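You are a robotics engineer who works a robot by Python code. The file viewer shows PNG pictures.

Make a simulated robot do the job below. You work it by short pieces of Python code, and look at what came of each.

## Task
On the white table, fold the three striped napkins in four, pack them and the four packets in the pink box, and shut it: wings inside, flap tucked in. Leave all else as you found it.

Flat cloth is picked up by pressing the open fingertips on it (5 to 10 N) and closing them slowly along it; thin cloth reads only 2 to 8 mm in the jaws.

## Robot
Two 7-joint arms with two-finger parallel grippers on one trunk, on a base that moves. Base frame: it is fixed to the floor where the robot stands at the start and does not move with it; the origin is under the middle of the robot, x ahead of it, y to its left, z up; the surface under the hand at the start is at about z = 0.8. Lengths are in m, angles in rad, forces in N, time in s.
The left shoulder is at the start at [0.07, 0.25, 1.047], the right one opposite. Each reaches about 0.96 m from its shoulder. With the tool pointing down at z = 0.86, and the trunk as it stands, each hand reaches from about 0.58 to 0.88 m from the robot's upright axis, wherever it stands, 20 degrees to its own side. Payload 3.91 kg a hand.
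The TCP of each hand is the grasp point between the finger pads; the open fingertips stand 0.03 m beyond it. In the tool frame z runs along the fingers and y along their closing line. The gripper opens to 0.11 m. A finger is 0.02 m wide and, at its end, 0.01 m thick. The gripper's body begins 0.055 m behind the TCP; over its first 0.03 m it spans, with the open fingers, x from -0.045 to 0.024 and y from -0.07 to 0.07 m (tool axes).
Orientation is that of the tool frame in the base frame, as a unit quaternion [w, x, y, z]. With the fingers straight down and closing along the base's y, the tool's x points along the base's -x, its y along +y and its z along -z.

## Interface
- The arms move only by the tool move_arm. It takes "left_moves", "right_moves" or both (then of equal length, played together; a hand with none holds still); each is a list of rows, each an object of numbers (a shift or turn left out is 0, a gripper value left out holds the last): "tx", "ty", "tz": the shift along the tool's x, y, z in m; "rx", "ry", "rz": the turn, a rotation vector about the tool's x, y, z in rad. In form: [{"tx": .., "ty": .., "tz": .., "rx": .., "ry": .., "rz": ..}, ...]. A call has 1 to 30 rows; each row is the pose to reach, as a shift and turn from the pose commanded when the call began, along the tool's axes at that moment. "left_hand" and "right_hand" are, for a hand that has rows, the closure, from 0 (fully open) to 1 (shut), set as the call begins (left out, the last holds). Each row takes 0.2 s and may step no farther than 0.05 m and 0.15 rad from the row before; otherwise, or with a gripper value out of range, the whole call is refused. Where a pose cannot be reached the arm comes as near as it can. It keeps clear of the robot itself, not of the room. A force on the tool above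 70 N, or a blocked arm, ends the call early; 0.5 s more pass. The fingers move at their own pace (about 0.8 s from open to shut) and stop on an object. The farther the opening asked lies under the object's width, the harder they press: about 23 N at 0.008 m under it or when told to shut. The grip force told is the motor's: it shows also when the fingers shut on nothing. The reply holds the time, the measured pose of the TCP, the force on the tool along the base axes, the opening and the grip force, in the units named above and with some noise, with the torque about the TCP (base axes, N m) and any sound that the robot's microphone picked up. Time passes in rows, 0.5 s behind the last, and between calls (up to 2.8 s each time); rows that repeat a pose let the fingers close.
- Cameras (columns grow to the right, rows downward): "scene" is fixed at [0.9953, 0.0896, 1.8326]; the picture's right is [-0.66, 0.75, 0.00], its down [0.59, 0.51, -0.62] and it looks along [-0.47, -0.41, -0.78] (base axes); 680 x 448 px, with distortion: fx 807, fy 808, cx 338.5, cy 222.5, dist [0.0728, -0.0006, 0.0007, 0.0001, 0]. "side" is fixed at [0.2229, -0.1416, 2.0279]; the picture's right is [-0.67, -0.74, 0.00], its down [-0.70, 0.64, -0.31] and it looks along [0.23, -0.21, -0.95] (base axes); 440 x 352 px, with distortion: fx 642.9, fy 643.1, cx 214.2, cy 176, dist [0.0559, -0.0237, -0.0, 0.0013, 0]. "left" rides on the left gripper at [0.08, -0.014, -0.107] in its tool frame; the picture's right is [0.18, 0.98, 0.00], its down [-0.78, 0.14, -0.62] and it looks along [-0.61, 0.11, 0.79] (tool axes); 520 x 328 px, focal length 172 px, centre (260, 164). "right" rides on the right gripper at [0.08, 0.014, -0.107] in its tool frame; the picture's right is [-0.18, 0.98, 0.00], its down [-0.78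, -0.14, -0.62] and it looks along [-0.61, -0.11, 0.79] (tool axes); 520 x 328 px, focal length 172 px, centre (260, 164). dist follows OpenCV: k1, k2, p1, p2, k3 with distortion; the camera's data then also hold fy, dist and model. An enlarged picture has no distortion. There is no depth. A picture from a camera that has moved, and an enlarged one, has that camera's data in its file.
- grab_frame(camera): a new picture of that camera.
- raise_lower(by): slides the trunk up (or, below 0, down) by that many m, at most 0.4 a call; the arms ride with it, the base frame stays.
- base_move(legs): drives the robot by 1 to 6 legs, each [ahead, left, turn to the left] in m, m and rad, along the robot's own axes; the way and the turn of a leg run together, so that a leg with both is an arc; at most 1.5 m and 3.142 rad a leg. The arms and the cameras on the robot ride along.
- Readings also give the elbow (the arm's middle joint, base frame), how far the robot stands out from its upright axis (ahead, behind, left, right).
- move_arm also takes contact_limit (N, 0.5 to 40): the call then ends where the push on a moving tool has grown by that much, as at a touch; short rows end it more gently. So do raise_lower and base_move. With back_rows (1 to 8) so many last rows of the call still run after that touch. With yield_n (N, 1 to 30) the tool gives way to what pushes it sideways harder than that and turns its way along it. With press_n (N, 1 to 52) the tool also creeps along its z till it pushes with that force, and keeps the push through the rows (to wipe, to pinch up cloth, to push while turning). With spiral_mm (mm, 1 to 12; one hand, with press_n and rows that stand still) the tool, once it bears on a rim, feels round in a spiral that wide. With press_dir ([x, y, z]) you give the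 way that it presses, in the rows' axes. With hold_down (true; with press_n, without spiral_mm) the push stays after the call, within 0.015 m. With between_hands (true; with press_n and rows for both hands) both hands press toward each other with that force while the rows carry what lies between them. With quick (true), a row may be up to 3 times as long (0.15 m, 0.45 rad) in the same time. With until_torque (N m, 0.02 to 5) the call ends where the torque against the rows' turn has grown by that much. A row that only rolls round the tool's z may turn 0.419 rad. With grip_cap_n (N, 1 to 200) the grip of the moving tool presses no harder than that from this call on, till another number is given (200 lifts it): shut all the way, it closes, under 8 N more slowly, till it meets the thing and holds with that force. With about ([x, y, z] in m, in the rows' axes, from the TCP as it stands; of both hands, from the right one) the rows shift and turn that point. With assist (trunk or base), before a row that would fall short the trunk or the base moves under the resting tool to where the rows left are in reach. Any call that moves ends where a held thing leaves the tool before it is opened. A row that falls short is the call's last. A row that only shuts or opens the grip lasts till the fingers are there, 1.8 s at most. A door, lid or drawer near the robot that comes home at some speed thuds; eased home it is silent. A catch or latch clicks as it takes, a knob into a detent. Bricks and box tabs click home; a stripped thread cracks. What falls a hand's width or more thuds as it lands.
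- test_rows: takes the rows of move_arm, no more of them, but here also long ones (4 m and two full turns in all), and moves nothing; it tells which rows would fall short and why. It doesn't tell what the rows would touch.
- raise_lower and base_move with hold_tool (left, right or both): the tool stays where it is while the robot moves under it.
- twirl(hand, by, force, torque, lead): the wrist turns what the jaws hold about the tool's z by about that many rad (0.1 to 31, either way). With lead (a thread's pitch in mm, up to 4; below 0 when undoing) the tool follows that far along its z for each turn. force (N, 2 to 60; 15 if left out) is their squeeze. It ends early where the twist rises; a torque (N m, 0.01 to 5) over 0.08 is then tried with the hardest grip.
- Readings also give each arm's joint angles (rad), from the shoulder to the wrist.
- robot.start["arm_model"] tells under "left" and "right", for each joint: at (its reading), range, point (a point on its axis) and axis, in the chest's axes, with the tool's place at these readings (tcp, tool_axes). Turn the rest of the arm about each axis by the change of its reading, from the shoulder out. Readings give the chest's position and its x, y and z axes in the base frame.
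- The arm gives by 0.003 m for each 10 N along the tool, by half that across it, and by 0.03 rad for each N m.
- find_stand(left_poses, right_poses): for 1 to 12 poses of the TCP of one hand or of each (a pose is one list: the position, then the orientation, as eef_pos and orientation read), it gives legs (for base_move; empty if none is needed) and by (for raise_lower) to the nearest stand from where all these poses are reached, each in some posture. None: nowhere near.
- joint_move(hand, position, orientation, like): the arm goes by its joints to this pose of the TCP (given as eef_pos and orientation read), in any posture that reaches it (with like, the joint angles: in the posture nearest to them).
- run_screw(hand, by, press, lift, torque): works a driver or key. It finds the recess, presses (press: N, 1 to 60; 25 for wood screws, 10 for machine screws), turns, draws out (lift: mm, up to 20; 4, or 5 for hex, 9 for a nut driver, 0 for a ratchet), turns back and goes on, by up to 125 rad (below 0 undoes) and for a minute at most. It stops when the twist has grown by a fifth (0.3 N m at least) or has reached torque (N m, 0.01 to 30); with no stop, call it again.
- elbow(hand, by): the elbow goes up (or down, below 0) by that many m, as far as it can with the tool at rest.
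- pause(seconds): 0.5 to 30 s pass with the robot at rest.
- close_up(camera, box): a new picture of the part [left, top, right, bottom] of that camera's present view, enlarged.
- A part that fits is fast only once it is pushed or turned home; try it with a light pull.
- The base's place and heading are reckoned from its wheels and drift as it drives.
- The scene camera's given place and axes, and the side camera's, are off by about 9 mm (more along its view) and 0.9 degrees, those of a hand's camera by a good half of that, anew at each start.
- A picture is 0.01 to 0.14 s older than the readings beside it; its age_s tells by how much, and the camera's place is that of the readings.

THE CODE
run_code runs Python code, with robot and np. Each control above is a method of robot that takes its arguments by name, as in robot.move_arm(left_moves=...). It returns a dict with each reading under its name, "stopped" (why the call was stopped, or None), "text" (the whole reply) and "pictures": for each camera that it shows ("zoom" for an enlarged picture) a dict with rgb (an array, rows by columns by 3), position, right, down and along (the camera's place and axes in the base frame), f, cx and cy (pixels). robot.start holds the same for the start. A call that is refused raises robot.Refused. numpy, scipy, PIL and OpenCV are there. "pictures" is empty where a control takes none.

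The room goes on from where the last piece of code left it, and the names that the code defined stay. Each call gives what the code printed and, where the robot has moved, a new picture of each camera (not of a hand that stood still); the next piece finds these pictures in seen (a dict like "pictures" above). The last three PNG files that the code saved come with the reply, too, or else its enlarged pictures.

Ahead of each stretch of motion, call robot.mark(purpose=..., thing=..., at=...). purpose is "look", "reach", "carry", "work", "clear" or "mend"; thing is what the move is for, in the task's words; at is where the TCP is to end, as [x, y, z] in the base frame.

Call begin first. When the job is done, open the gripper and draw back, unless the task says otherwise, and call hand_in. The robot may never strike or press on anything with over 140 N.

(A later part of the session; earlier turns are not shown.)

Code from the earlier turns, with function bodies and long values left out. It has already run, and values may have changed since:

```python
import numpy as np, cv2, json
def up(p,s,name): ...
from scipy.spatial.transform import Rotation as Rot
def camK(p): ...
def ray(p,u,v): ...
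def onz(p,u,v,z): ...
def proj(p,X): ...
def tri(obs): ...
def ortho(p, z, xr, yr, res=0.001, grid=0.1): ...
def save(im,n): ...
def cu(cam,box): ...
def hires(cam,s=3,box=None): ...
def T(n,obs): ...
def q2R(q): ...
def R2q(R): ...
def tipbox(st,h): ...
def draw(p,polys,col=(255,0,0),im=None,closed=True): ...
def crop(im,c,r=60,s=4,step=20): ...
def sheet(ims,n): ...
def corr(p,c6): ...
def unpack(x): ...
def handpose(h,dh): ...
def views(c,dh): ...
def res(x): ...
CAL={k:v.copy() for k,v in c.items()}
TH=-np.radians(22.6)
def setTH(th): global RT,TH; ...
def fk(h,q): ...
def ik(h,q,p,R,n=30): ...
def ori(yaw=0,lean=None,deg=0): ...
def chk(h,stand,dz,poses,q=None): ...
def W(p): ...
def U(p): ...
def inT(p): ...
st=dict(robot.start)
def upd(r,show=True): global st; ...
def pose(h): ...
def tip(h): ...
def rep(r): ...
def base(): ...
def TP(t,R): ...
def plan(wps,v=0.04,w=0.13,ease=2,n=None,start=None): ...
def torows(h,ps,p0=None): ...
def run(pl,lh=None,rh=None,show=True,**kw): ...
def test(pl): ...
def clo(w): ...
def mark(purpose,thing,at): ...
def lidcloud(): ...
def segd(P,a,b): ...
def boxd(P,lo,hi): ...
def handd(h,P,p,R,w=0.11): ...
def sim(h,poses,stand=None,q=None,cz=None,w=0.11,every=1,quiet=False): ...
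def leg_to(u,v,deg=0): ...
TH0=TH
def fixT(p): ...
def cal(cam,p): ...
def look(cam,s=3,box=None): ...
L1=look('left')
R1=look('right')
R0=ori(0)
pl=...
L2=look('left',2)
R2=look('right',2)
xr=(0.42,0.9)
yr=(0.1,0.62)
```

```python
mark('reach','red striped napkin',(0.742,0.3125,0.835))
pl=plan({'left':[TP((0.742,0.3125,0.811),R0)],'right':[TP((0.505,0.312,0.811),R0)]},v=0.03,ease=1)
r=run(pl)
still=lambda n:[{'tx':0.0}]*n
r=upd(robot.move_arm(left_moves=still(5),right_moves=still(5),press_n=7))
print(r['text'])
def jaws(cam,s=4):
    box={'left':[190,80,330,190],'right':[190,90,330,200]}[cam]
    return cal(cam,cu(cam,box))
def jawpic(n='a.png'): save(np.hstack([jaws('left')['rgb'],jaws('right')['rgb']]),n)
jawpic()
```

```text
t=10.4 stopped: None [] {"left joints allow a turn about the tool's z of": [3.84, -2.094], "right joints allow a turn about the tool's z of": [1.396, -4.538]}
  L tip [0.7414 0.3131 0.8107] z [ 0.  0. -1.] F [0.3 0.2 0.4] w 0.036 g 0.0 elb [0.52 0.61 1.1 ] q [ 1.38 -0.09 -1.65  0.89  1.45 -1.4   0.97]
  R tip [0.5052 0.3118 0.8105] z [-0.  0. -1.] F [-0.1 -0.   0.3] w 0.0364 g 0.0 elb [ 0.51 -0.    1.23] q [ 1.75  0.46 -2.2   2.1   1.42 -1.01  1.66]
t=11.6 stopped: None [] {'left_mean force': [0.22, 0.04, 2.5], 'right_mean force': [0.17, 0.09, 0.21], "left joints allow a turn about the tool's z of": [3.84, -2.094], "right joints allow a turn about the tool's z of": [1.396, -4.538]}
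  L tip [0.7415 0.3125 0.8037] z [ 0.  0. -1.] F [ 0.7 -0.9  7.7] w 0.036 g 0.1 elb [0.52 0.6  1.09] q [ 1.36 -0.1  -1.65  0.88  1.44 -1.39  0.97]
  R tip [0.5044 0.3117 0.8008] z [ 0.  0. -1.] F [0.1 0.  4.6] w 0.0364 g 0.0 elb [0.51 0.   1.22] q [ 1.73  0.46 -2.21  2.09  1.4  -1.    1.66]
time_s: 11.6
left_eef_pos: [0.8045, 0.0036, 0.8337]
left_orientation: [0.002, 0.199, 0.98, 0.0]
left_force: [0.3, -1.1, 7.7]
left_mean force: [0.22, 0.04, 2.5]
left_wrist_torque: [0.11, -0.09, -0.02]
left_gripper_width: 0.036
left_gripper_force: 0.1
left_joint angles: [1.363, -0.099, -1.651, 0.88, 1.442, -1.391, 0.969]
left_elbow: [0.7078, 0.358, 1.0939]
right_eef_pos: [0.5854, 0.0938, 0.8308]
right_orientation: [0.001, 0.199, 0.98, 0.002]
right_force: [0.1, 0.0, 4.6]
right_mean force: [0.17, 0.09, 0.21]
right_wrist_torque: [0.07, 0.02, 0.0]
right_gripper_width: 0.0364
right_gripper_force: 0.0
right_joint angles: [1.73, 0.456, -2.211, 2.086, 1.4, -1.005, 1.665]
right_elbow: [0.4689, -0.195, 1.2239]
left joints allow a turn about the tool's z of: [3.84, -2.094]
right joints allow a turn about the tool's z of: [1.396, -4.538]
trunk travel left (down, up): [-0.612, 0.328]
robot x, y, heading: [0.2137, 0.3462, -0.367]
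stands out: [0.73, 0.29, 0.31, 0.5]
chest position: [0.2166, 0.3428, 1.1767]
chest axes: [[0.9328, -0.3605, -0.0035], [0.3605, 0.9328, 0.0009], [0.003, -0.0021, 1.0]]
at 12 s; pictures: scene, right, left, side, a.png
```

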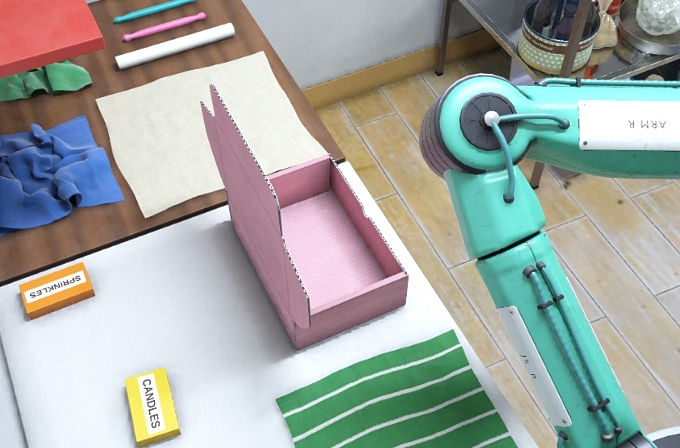

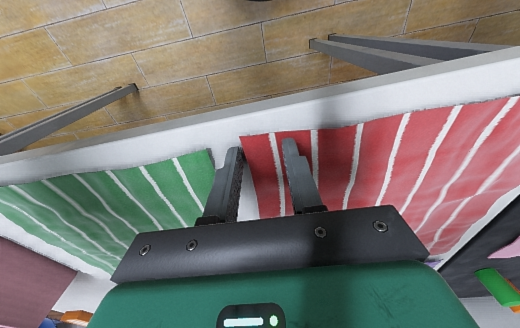

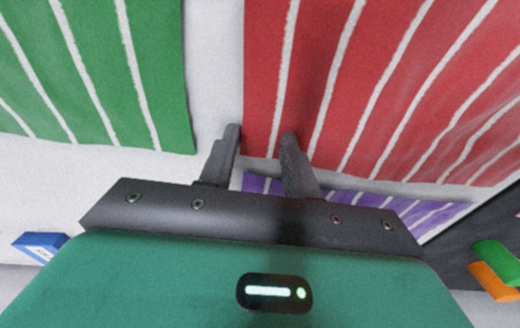

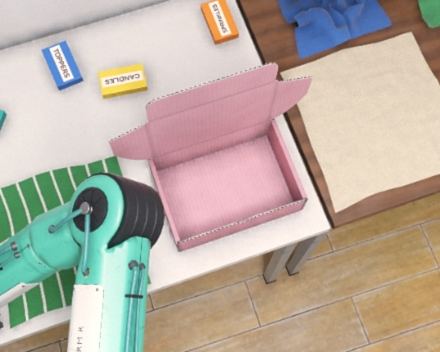

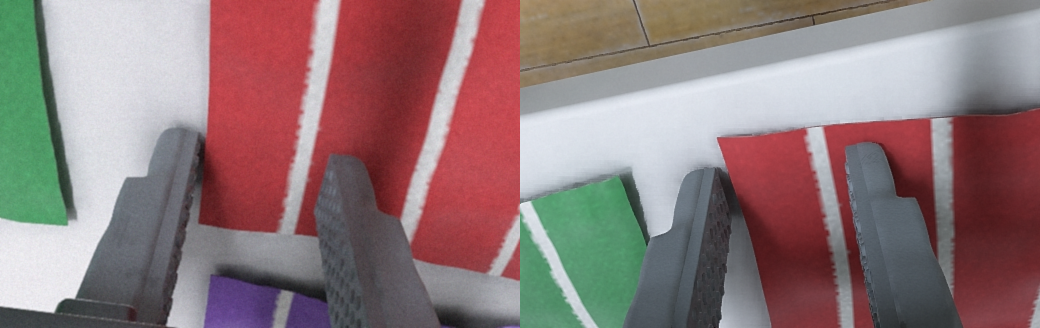

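```python
mark('work','red striped napkin',(0.742,0.3125,0.834))
r=upd(robot.move_arm(left_moves=still(5),right_moves=still(5),press_n=7,left_hand=1,right_hand=1,grip_cap_n=20))
jawpic()
```

```text
t=13.9 stopped: None [] {'left_mean force': [0.22, 0.45, 6.58], 'right_mean force': [0.67, 0.75, 7.23], "left joints allow a turn about the tool's z of": [3.84, -2.094], "right joints allow a turn about the tool's z of": [1.396, -4.712]}
  L tip [0.7413 0.3123 0.8038] z [ 0.  0. -1.] F [ 0.9 -0.4  6. ] w 0.008 g 18.2 elb [0.52 0.6  1.09] q [ 1.36 -0.1  -1.65  0.88  1.44 -1.39  0.97]
  R tip [0.5049 0.3126 0.8009] z [-0. -0. -1.] F [0.2 1.2 7. ] w 0.0084 g 18.7 elb [0.51 0.   1.22] q [ 1.73  0.45 -2.21  2.08  1.41 -1.01  1.66]
at 14 s; pictures: scene, right, left, side, a.png
```

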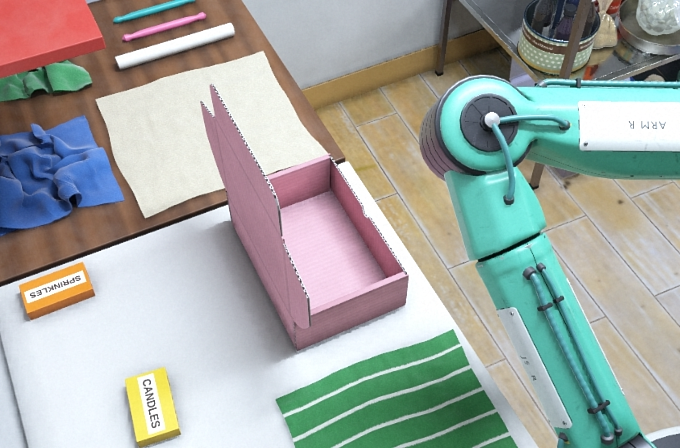

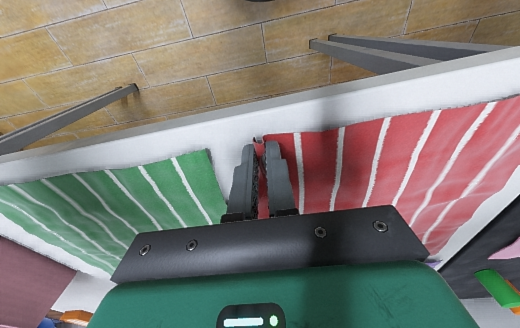

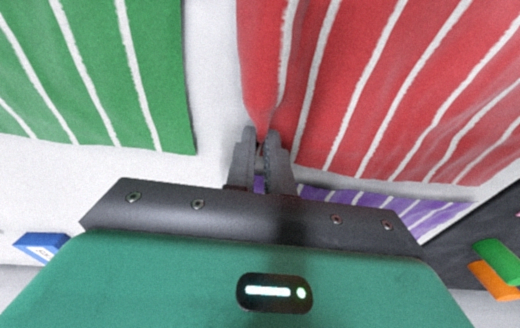

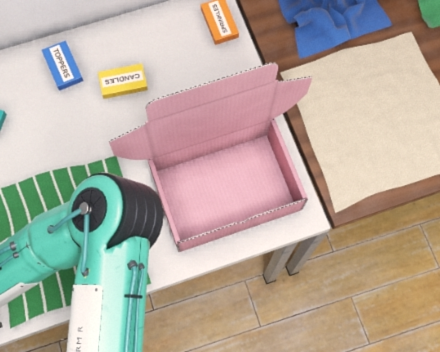

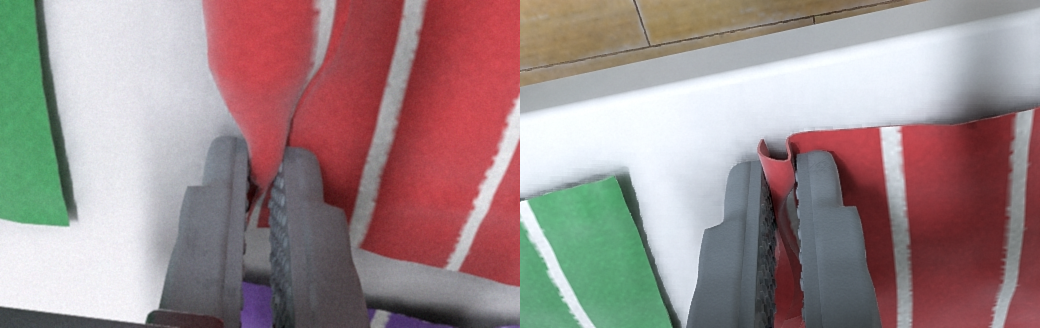

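```python
def arcpts(a,b,h,fs):
    a=np.array(a,float);b=np.array(b,float)
    return [a+(b-a)*(0.5*(1-np.cos(np.pi*f))*0.6+0.4*f)+np.array([0,0,h*np.sin(np.pi*f)]) for f in fs]
fs=np.linspace(0.1,0.8,8)
aL,aR=tip('left'),tip('right')
wp={'left':[TP(p,R0) for p in arcpts(aL,(aL[0],0.525,0.812),0.08,fs)],'right':[TP(p,R0) for p in arcpts(aR,(aR[0],0.523,0.810),0.08,fs)]}
pl=plan(wp,v=0.02); test(pl)
mark('work','red striped napkin',wp['left'][-1][0])
r=run(pl)
L3=look('left',2);R3=look('right',2)
xr=(0.42,0.9);yr=(0.2,0.72)
save(np.hstack([ortho(p,0.805,xr,yr,0.0007,0.05) for p in(L3,R3)]),'a.png')
save(np.vstack([L3['rgb'],R3['rgb']]),'b.png')
```

```text
14 rows; every row is in reach
t=17.8 stopped: None [] {"left joints allow a turn about the tool's z of": [3.84, -2.094], "right joints allow a turn about the tool's z of": [1.222, -4.712]}
  L tip [0.7411 0.4963 0.8545] z [-0. -0. -1.] F [0.1 0.  0. ] w 0.008 g 18.2 elb [0.5  0.78 1.12] q [ 1.42  0.35 -1.6   1.3   1.46 -1.46  0.93]
  R tip [0.5046 0.493  0.8529] z [ 0. -0. -1.] F [ 0.3 -0.1  0. ] w 0.0084 g 18.7 elb [0.54 0.16 1.24] q [ 1.74  0.05 -2.01  1.82  1.63 -1.12  1.75]
at 18 s; pictures: scene, right, left, side, a.png, b.png
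```

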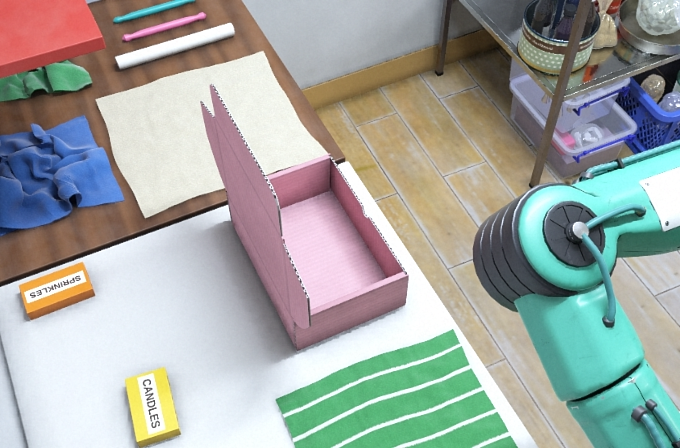

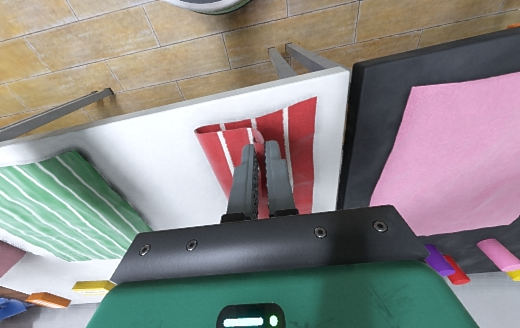

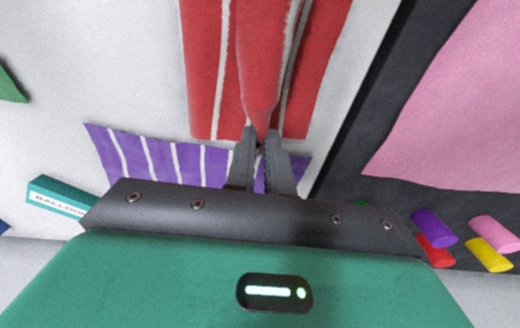

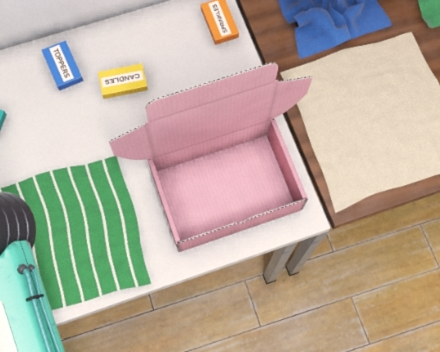

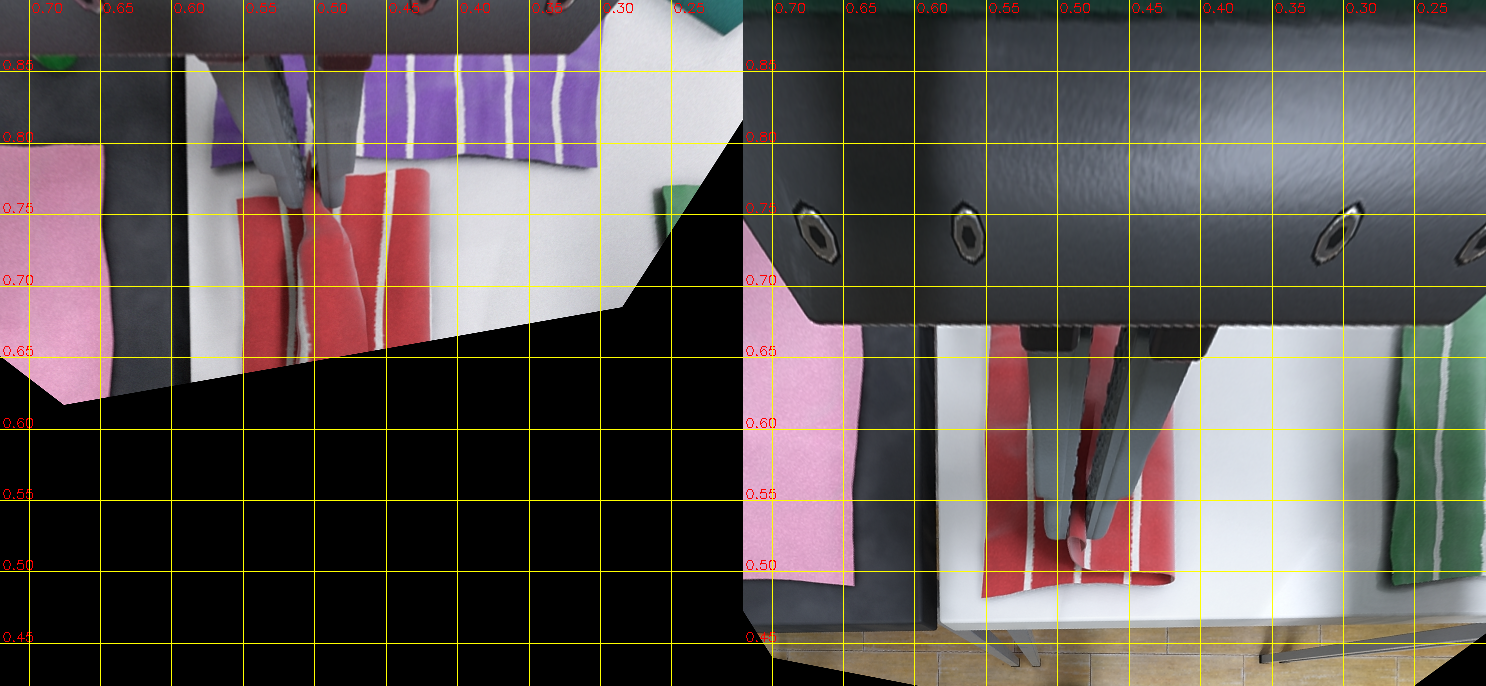

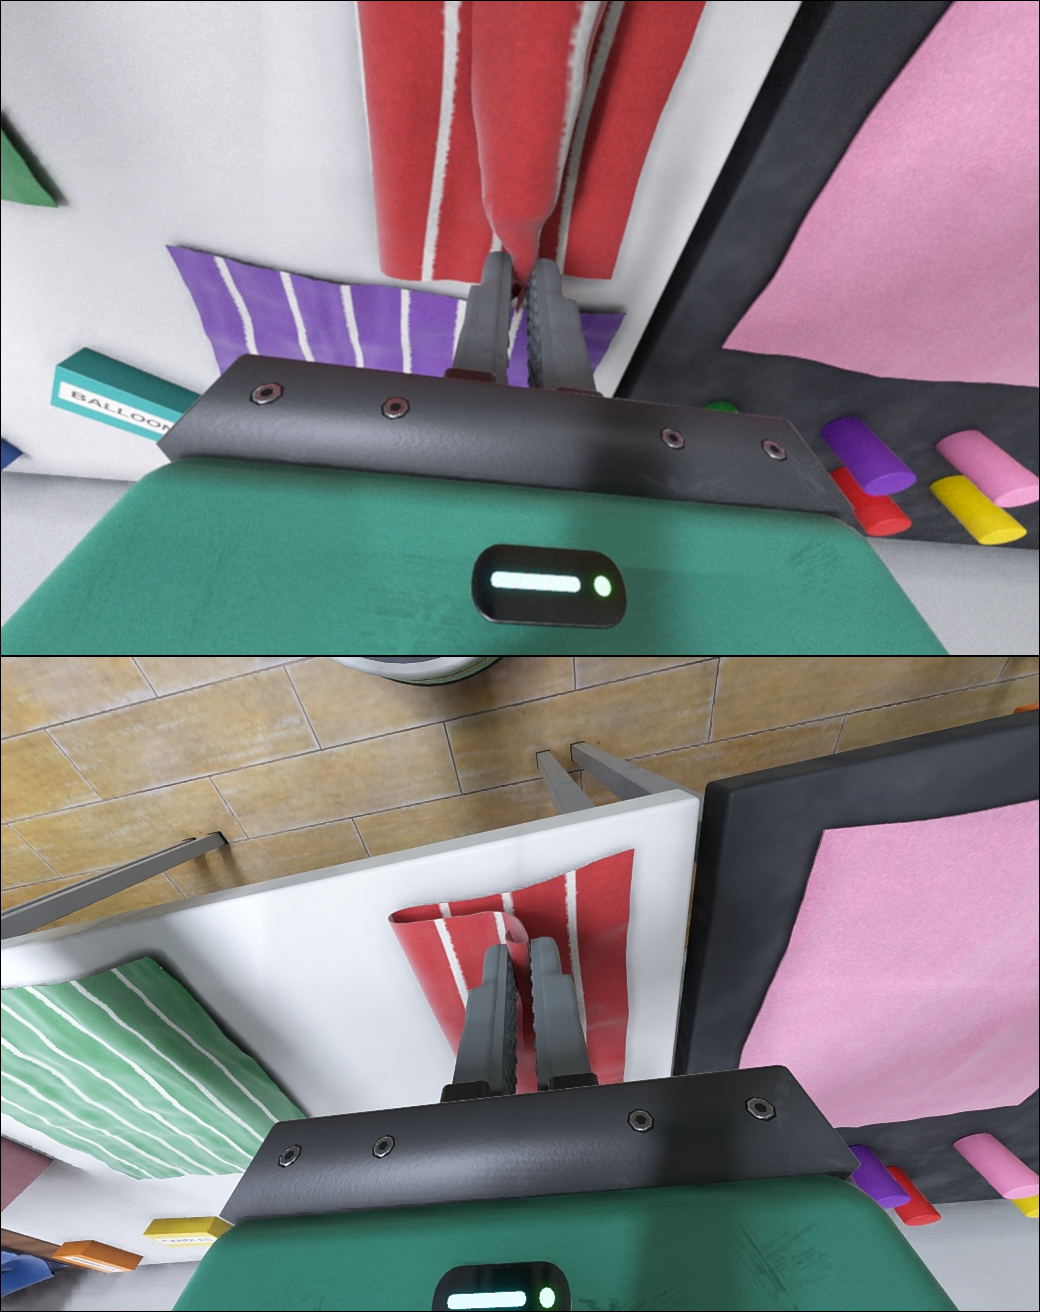

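```python
Rl=ori(0,(0,1),25)
pl=plan({'left':[TP((0.741,0.521,0.820),Rl)],'right':[TP((0.5045,0.520,0.817),Rl)]},v=0.03,w=0.1,ease=1); test(pl)
sim('right',pl['right'],every=9)
mark('work','red striped napkin',pl['left'][-1][0])
r=run(pl); jawpic('a.png')
mark('clear','red striped napkin',pl['left'][-1][0])
r=upd(robot.move_arm(left_moves=still(1),right_moves=still(1),left_hand=clo(0.026),right_hand=clo(0.026)))
jawpic('b.png')
```

```text
6 rows; every row is in reach
r [0.505 0.496 0.849] err 0.000 arm 0.270 hand 0.480 [ 1.73  0.01 -2.02  1.78  1.66 -1.15  1.74] elb [0.54 0.18 1.23]
r [0.504 0.52  0.817] err 0.000 arm 0.344 hand 0.520 [ 1.66 -0.29 -2.1   1.43  1.8  -1.47  1.66] elb [0.52 0.29 1.2 ]
t=19.4 stopped: None [] {"left joints allow a turn about the tool's z of": [3.665, -2.269], "right joints allow a turn about the tool's z of": [1.396, -4.538]}
  L tip [0.7408 0.5205 0.8201] z [-0.   -0.42 -0.91] F [ 0.3  0.5 -0.2] w 0.008 g 18.3 elb [0.46 0.85 1.06] q [ 1.24  0.55 -1.43  1.34  1.64 -1.18  0.68]
  R tip [0.5038 0.52   0.8174] z [ 0.   -0.42 -0.91] F [ 0.5  0.1 -0.9] w 0.008 g 17.7 elb [0.52 0.29 1.19] q [ 1.64 -0.27 -2.06  1.45  1.76 -1.51  1.67]
t=19.9 stopped: None [] {'left_mean force': [0.82, 0.29, -0.33], 'right_mean force': [0.52, -0.15, -0.84], "left joints allow a turn about the tool's z of": [3.665, -2.269], "right joints allow a turn about the tool's z of": [1.396, -4.538]}
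  L tip [0.7407 0.5211 0.8193] z [ 0.   -0.43 -0.9 ] F [ 0.7  0.7 -0.7] w 0.026 g 0.2 elb [0.46 0.85 1.06] q [ 1.24  0.55 -1.43  1.34  1.64 -1.18  0.67]
  R tip [0.5036 0.5204 0.8175] z [ 0.   -0.42 -0.91] F [ 0.5  0.  -0.8] w 0.026 g 0.0 elb [0.52 0.29 1.19] q [ 1.64 -0.27 -2.06  1.45  1.76 -1.51  1.67]
at 20 s; pictures: scene, right, left, side, a.png, b.png
```

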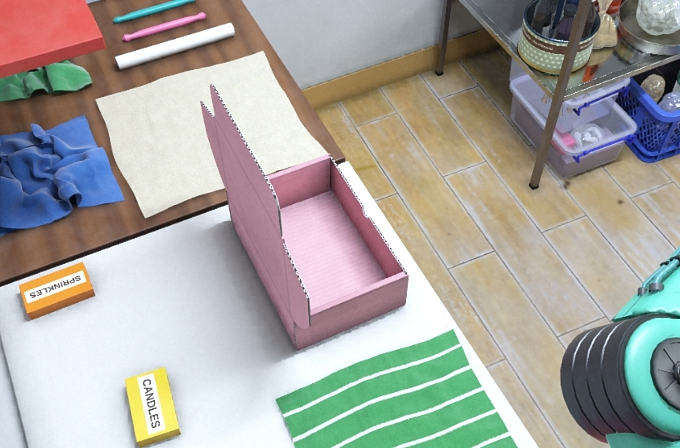

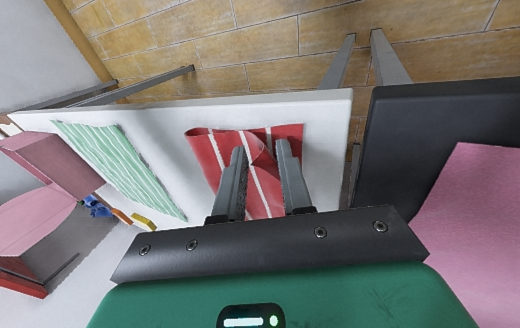

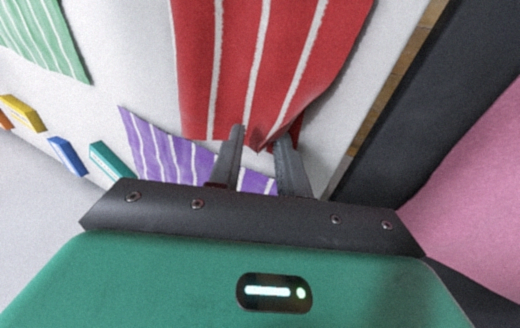

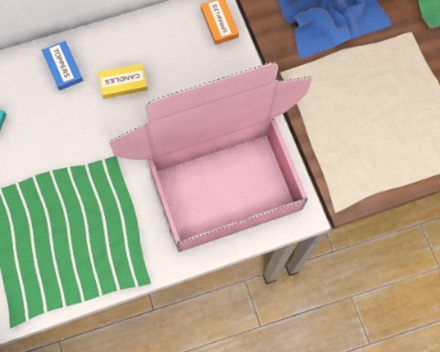

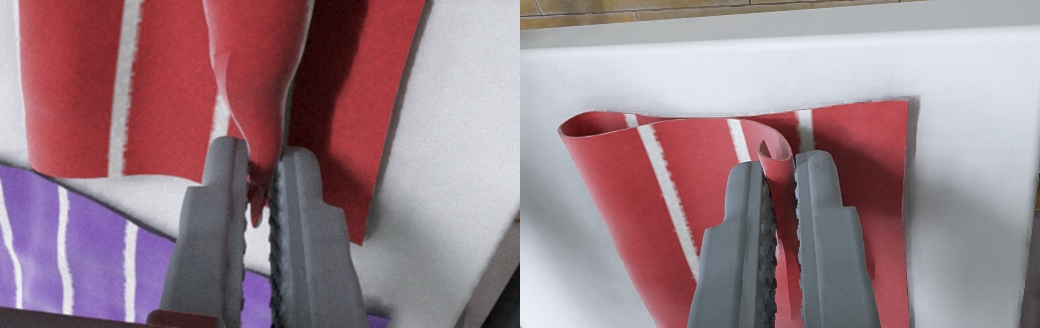

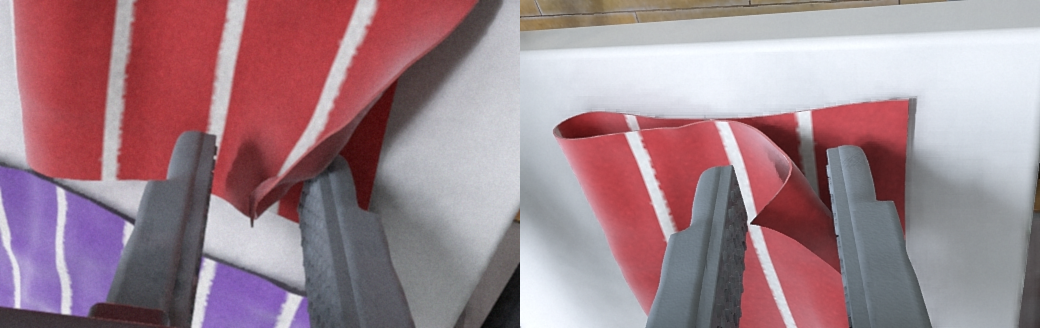

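```python
def handpts(h,p,R,w=0.036):
    cy=-.014 if h=='left' else .014; Q=[]
    for x in(-.027,0,.027):
        for y in np.linspace(-.07,.07,8):
            for z in(-.05,-.08,-.105): Q.append((x,y,z))
    for y in(-.025,0,.025):
        for z in(-.06,-.105): Q.append((-.048,y,z))
    for a in np.linspace(0,2*np.pi,16,endpoint=False):
        for z in(-.135,-.16,-.19,-.22): Q.append((.052*np.cos(a),.052*np.sin(a),z))
        Q.append((.09+.025*np.cos(a),cy+.025*np.sin(a),-.12))
    for x in(-.01,.01):
        for y in(-w/2-.01,w/2+.01): Q+=[(x,y,.03),(x,y,0),(x,y,-.03)]
    return np.array(Q)@R.T+p
def hh(pl,w=0.036):
    return np.array([handd('left',handpts('right',*b,w),*a,w).min() for a,b in zip(pl['left'],pl['right'])]).round(3)
RLs=ori(-90,(0,1),12);RRs=ori(90,(0,-1),12)
pl=plan({'left':[TP((0.741,0.555,0.84),Rl),TP((0.745,0.575,0.90),ori(-45,(0,1),18)),TP((0.745,0.555,0.885),RLs)],
         'right':[TP((0.504,0.555,0.837),Rl),TP((0.56,0.47,0.90),ori(40,(0,1),5)),TP((0.74,0.425,0.885),RRs)]},w=0.14)
print(hh(pl)); test(pl); sim('right',pl['right'],every=4);sim('left',pl['left'],every=4)
```

```text
[0.07  0.07  0.069 0.072 0.084 0.101 0.103 0.101 0.098 0.086 0.077 0.073 0.074 0.073 0.073 0.074]
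16 rows; every row is in reach
r [0.504 0.532 0.823] err 0.000 arm 0.341 hand 0.531 [ 1.63 -0.3  -2.05  1.4   1.77 -1.52  1.66] elb [0.52 0.3  1.19]
r [0.522 0.522 0.878] err 0.000 arm 0.315 hand 0.505 [ 1.74 -0.15 -1.96  1.57  1.75 -1.43  1.33] elb [0.53 0.24 1.23]
r [0.575 0.462 0.9  ] err 0.000 arm 0.230 hand 0.429 [ 1.73  0.15 -1.9   1.71  1.68 -1.29  0.73] elb [0.54 0.12 1.24]
r [0.675 0.433 0.895] err 0.000 arm 0.182 hand 0.332 [ 1.65  0.28 -1.85  1.52  1.68 -1.19 -0.07] elb [0.54 0.07 1.2 ]
r [0.74  0.425 0.885] err 0.000 arm 0.176 hand 0.304 [ 1.57  0.26 -1.78  1.28  1.75 -1.19 -0.57] elb [0.54 0.08 1.17]
l [0.741 0.532 0.825] err 0.000 arm 0.602 hand 0.501 [ 1.24  0.57 -1.43  1.34  1.65 -1.19  0.66] elb [0.46 0.86 1.07]
l [0.743 0.569 0.88 ] err 0.000 arm 0.631 hand 0.531 [ 1.32  0.62 -1.41  1.37  1.67 -1.32  0.28] elb [0.45 0.88 1.1 ]
l [0.745 0.575 0.9  ] err 0.000 arm 0.624 hand 0.549 [ 1.37  0.61 -1.42  1.38  1.63 -1.38 -0.18] elb [0.46 0.87 1.11]
l [0.745 0.565 0.894] err 0.000 arm 0.601 hand 0.560 [ 1.38  0.57 -1.44  1.38  1.59 -1.41 -0.59] elb [0.47 0.86 1.11]
l [0.745 0.555 0.885] err 0.000 arm 0.583 hand 0.551 [ 1.38  0.54 -1.46  1.37  1.56 -1.4  -0.79] elb [0.47 0.85 1.11]
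at 20 s; pictures: scene, side
```

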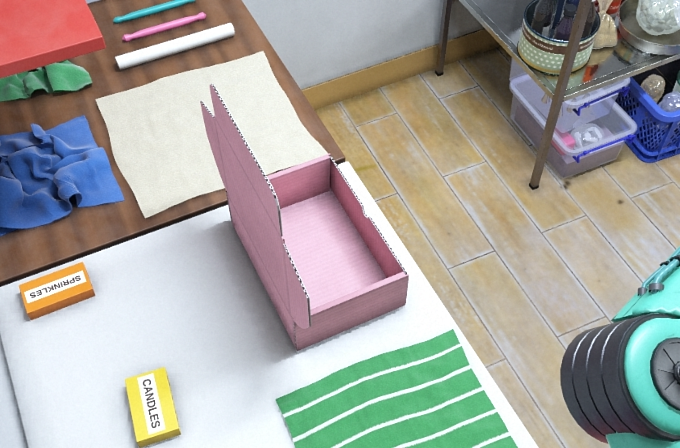

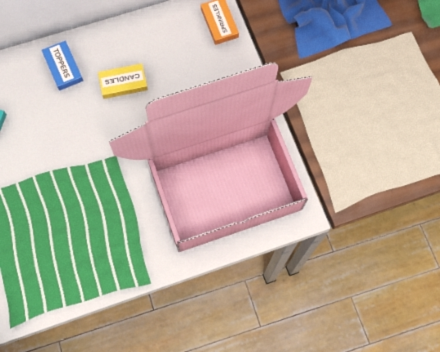

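```python
mark('reach','red striped napkin',pl['left'][-1][0])
r=run(pl,lh=clo(0.04),rh=clo(0.04))
def both(xr,yr,z=0.808,s=2):
    global LV,RV
    LV=look('left',s);RV=look('right',s)
    res=max(xr[1]-xr[0],yr[1]-yr[0])/720
    save(np.hstack([ortho(p,z,xr,yr,res,0.05) for p in(LV,RV)]),'a.png')
    save(np.vstack([LV['rgb'],RV['rgb']]),'b.png')
both((0.45,0.85),(0.3,0.65))
```

```text
t=23.7 stopped: None [] {"left joints allow a turn about the tool's z of": [2.094, -3.665], "right joints allow a turn about the tool's z of": [3.665, -2.443]}
  L tip [0.7453 0.5541 0.8847] z [ 0.   -0.2  -0.98] F [ 0.4  0.4 -0.1] w 0.04 g 0.1 elb [0.47 0.85 1.11] q [ 1.38  0.54 -1.46  1.38  1.54 -1.4  -0.78]
  R tip [0.7403 0.4248 0.8841] z [-0.    0.21 -0.98] F [-0.3  0.3  0. ] w 0.04 g 0.0 elb [0.53 0.07 1.16] q [ 1.53  0.27 -1.72  1.28  1.69 -1.23 -0.56]
at 24 s; pictures: scene, right, left, side, a.png, b.png
```

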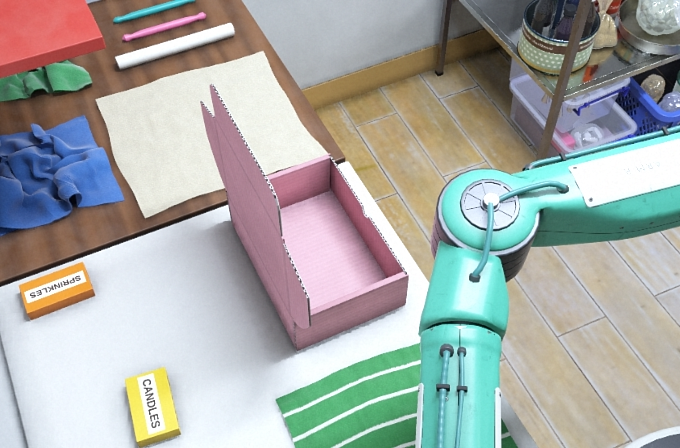

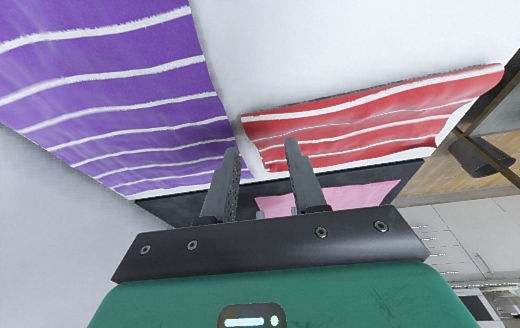

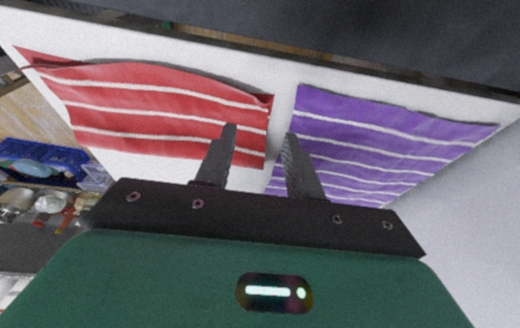

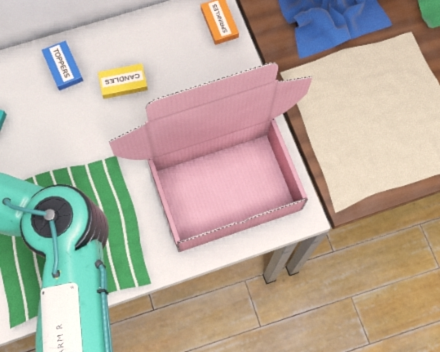

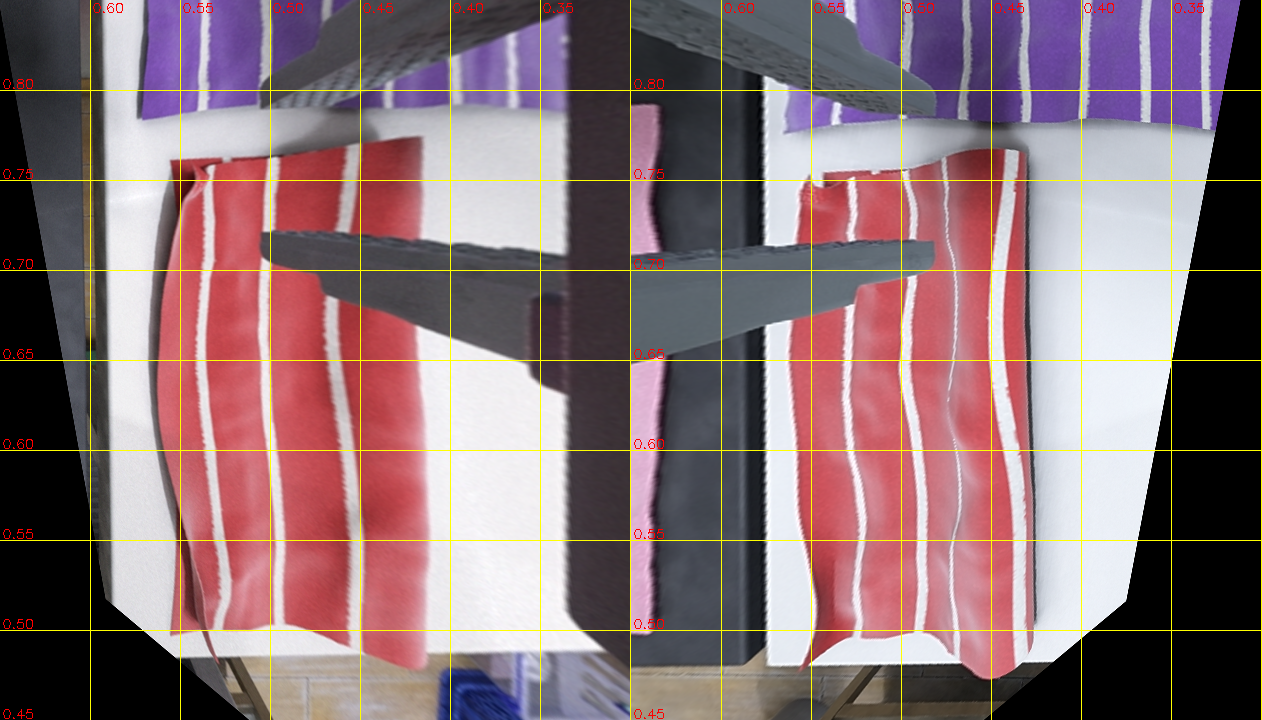

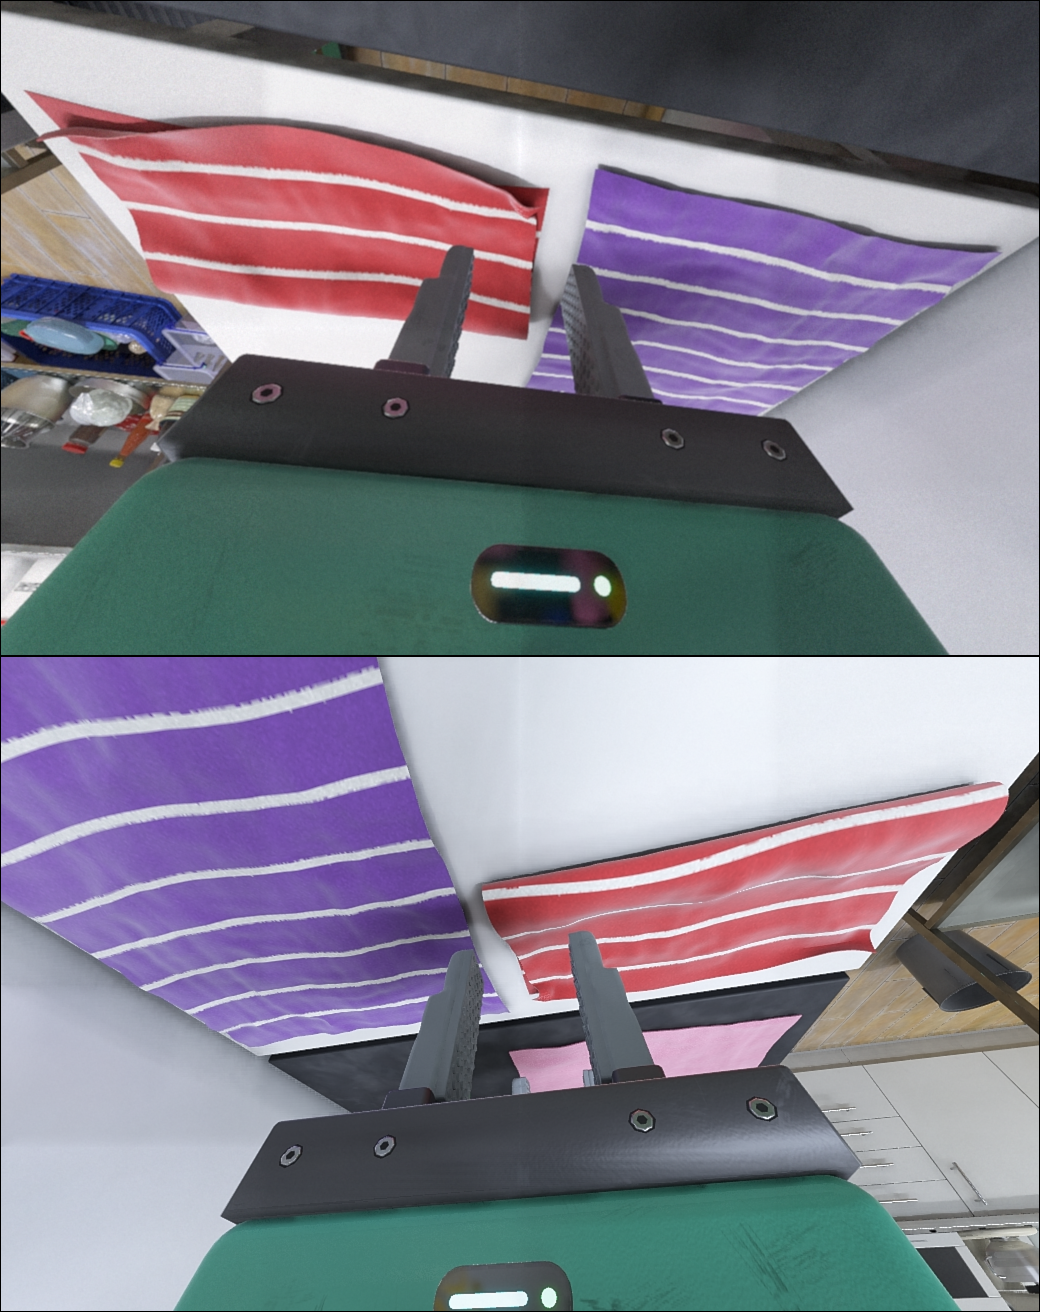

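```python
RLs=ori(-90,(0.3,1),15);RRs=ori(90,(0.3,-1),15)
pl=plan({'left':[TP((0.742,0.535,0.84),RLs),TP((0.742,0.534,0.814),RLs)],'right':[TP((0.741,0.448,0.84),RRs),TP((0.741,0.449,0.811),RRs)]},v=0.03,ease=1)
print(hh(pl)); test(pl)
mark('reach','red striped napkin',pl['left'][-1][0])
r=run(pl,lh=clo(0.044),rh=clo(0.044))
pd=[float(np.sin(np.radians(14.4))),0.0,float(np.cos(np.radians(14.4)))]
print(RLs.T@[0,0,-1],RRs.T@[0,0,-1],pd)
r=upd(robot.move_arm(left_moves=still(5),right_moves=still(5),press_n=7,press_dir=pd))
jawpic()
```

```text
[0.059 0.04  0.037 0.036]
4 rows; every row is in reach
t=25.1 stopped: None [] {"left joints allow a turn about the tool's z of": [2.094, -3.84], "right joints allow a turn about the tool's z of": [3.665, -2.269]}
  L tip [0.742  0.5336 0.8144] z [-0.08 -0.25 -0.96] F [ 0.5  0.3 -0.4] w 0.044 g 0.1 elb [0.47 0.83 1.08] q [ 1.29  0.48 -1.48  1.26  1.59 -1.34 -0.85]
  R tip [0.7416 0.4485 0.8113] z [-0.07  0.24 -0.97] F [-0.7 -0.5  0.2] w 0.044 g 0.0 elb [0.53 0.11 1.11] q [ 1.42  0.19 -1.73  1.12  1.73 -1.18 -0.66]
[0.2479 0.0744 0.9659] [ 0.2479 -0.0744  0.9659] [0.2486898871648548, 0.0, 0.9685831611286311]
t=26.3 stopped: None [] {'left_mean force': [0.9, 0.3, 2.61], 'right_mean force': [-0.25, -0.17, 3.15], "left joints allow a turn about the tool's z of": [2.094, -3.84], "right joints allow a turn about the tool's z of": [3.665, -2.269]}
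  L tip [0.7413 0.5338 0.8076] z [-0.07 -0.25 -0.97] F [0.5 1.  7.7] w 0.0436 g 0.1 elb [0.47 0.83 1.07] q [ 1.28  0.48 -1.48  1.26  1.58 -1.32 -0.86]
  R tip [0.7408 0.4484 0.8045] z [-0.06  0.25 -0.97] F [-0.1 -0.6  8.2] w 0.044 g 0.0 elb [0.53 0.11 1.11] q [ 1.41  0.18 -1.73  1.11  1.72 -1.17 -0.66]
at 26 s; pictures: scene, right, left, side, a.png
```

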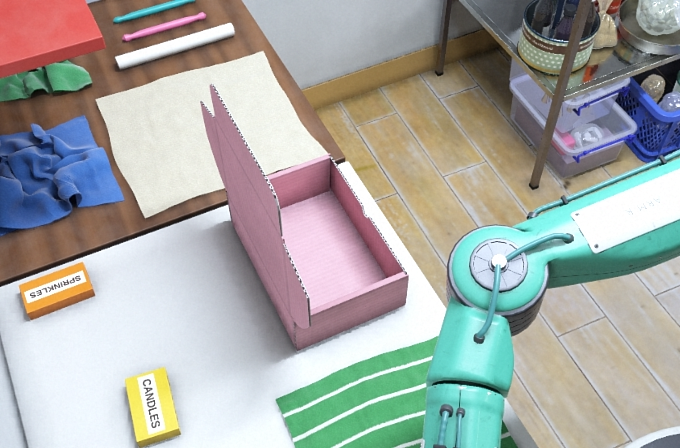

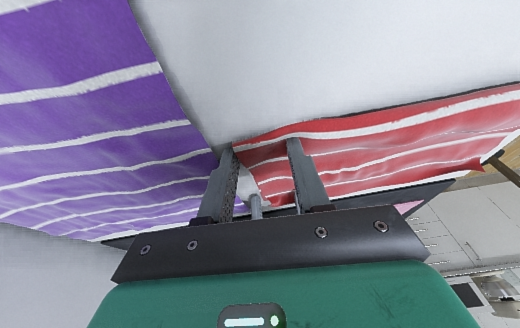

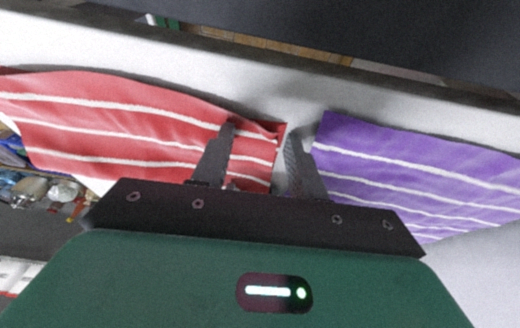

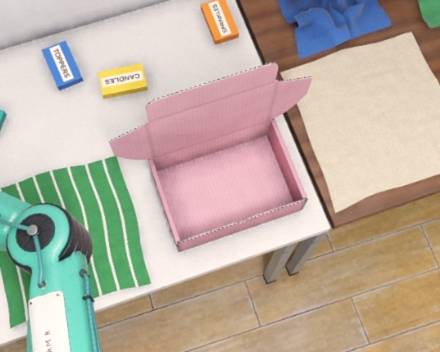

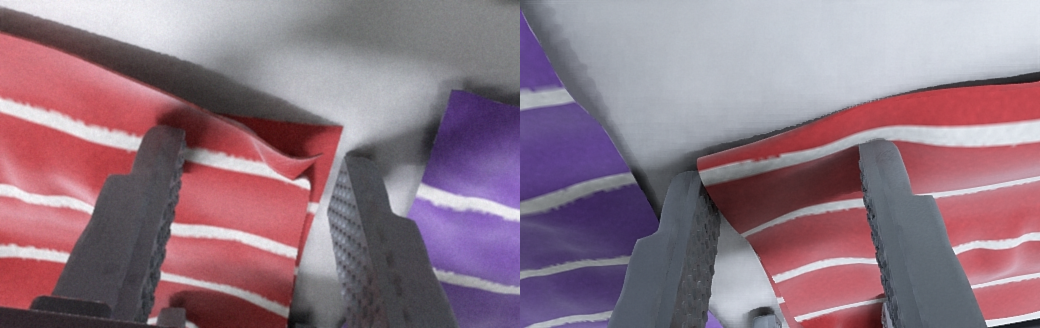

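```python
mark('work','red striped napkin',pose('left')[0])
r=upd(robot.move_arm(left_moves=still(5),right_moves=still(5),press_n=7,press_dir=pd,left_hand=1,right_hand=1,grip_cap_n=20))
jawpic()
```

```text
t=28.7 stopped: None [] {'left_mean force': [0.88, -0.01, 6.69], 'right_mean force': [-0.97, 0.26, 6.69], "left joints allow a turn about the tool's z of": [2.094, -3.84], "right joints allow a turn about the tool's z of": [3.665, -2.269]}
  L tip [0.7405 0.5336 0.807 ] z [-0.07 -0.25 -0.96] F [0.8 0.7 6.2] w 0.0076 g 19.0 elb [0.47 0.83 1.07] q [ 1.28  0.48 -1.48  1.26  1.58 -1.33 -0.86]
  R tip [0.7409 0.4489 0.8037] z [-0.07  0.24 -0.97] F [-1.1 -0.4  6.7] w 0.0024 g 23.1 elb [0.53 0.11 1.11] q [ 1.4   0.18 -1.73  1.1   1.72 -1.18 -0.68]
at 29 s; pictures: scene, right, left, side, a.png
```

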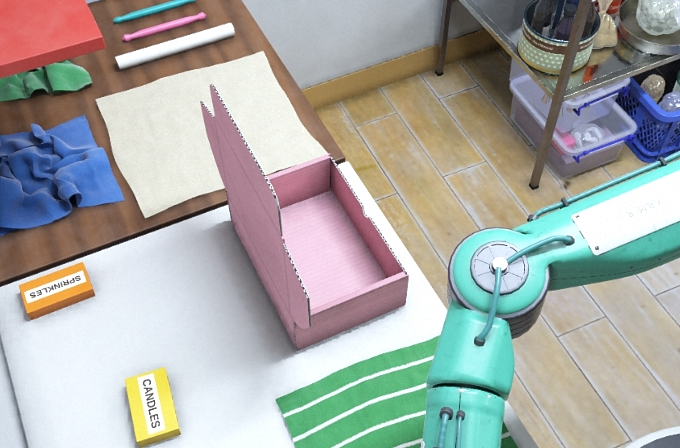

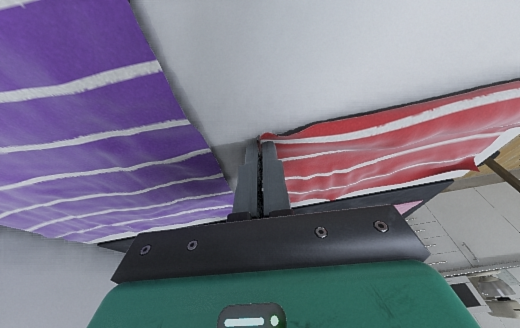

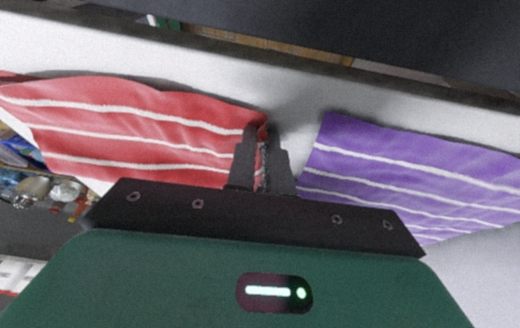

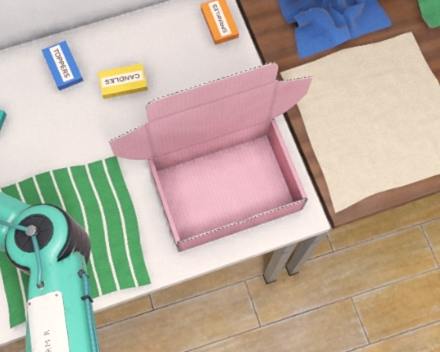

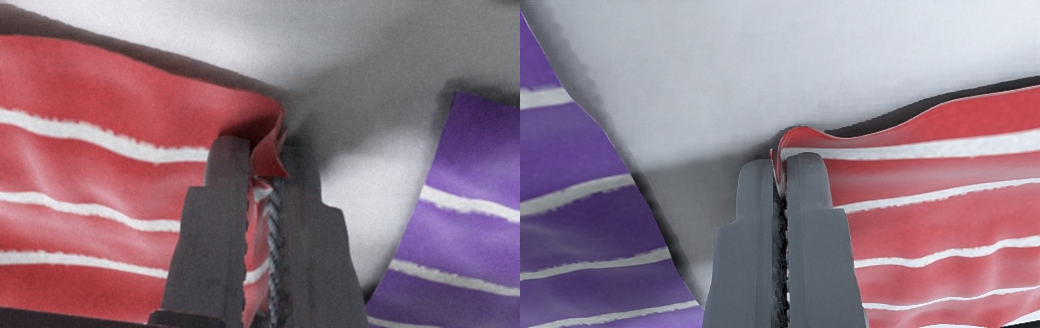

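```python
aL,aR=tip('left'),tip('right')
bL,bR=np.array([0.545,aL[1],0.822]),np.array([0.545,aR[1],0.819])
fs=np.linspace(0.1,0.3,3)
wp={'left':[TP(p,RLs) for p in arcpts(aL,bL,0.075,fs)],'right':[TP(p,RRs) for p in arcpts(aR,bR,0.075,fs)]}
pl=plan(wp,v=0.02,ease=1)
mark('work','red striped napkin',wp['left'][-1][0])
r=run(pl); both((0.45,0.85),(0.3,0.65)); jawpic('c.png')
```

```text
t=30.4 stopped: None [] {"left joints allow a turn about the tool's z of": [2.269, -3.665], "right joints allow a turn about the tool's z of": [3.491, -2.443]}
  L tip [0.6936 0.5337 0.8676] z [-0.08 -0.25 -0.97] F [ 0.3  0.4 -0.1] w 0.0068 g 19.2 elb [0.46 0.86 1.1 ] q [ 1.34  0.58 -1.46  1.51  1.6  -1.4  -0.7 ]
  R tip [0.6928 0.4488 0.8641] z [-0.08  0.25 -0.96] F [-0.2  0.2  0.1] w 0.0024 g 23.0 elb [0.53 0.07 1.14] q [ 1.49  0.28 -1.71  1.37  1.72 -1.2  -0.49]
at 30 s; pictures: scene, right, left, side, a.png, b.png, c.png
```

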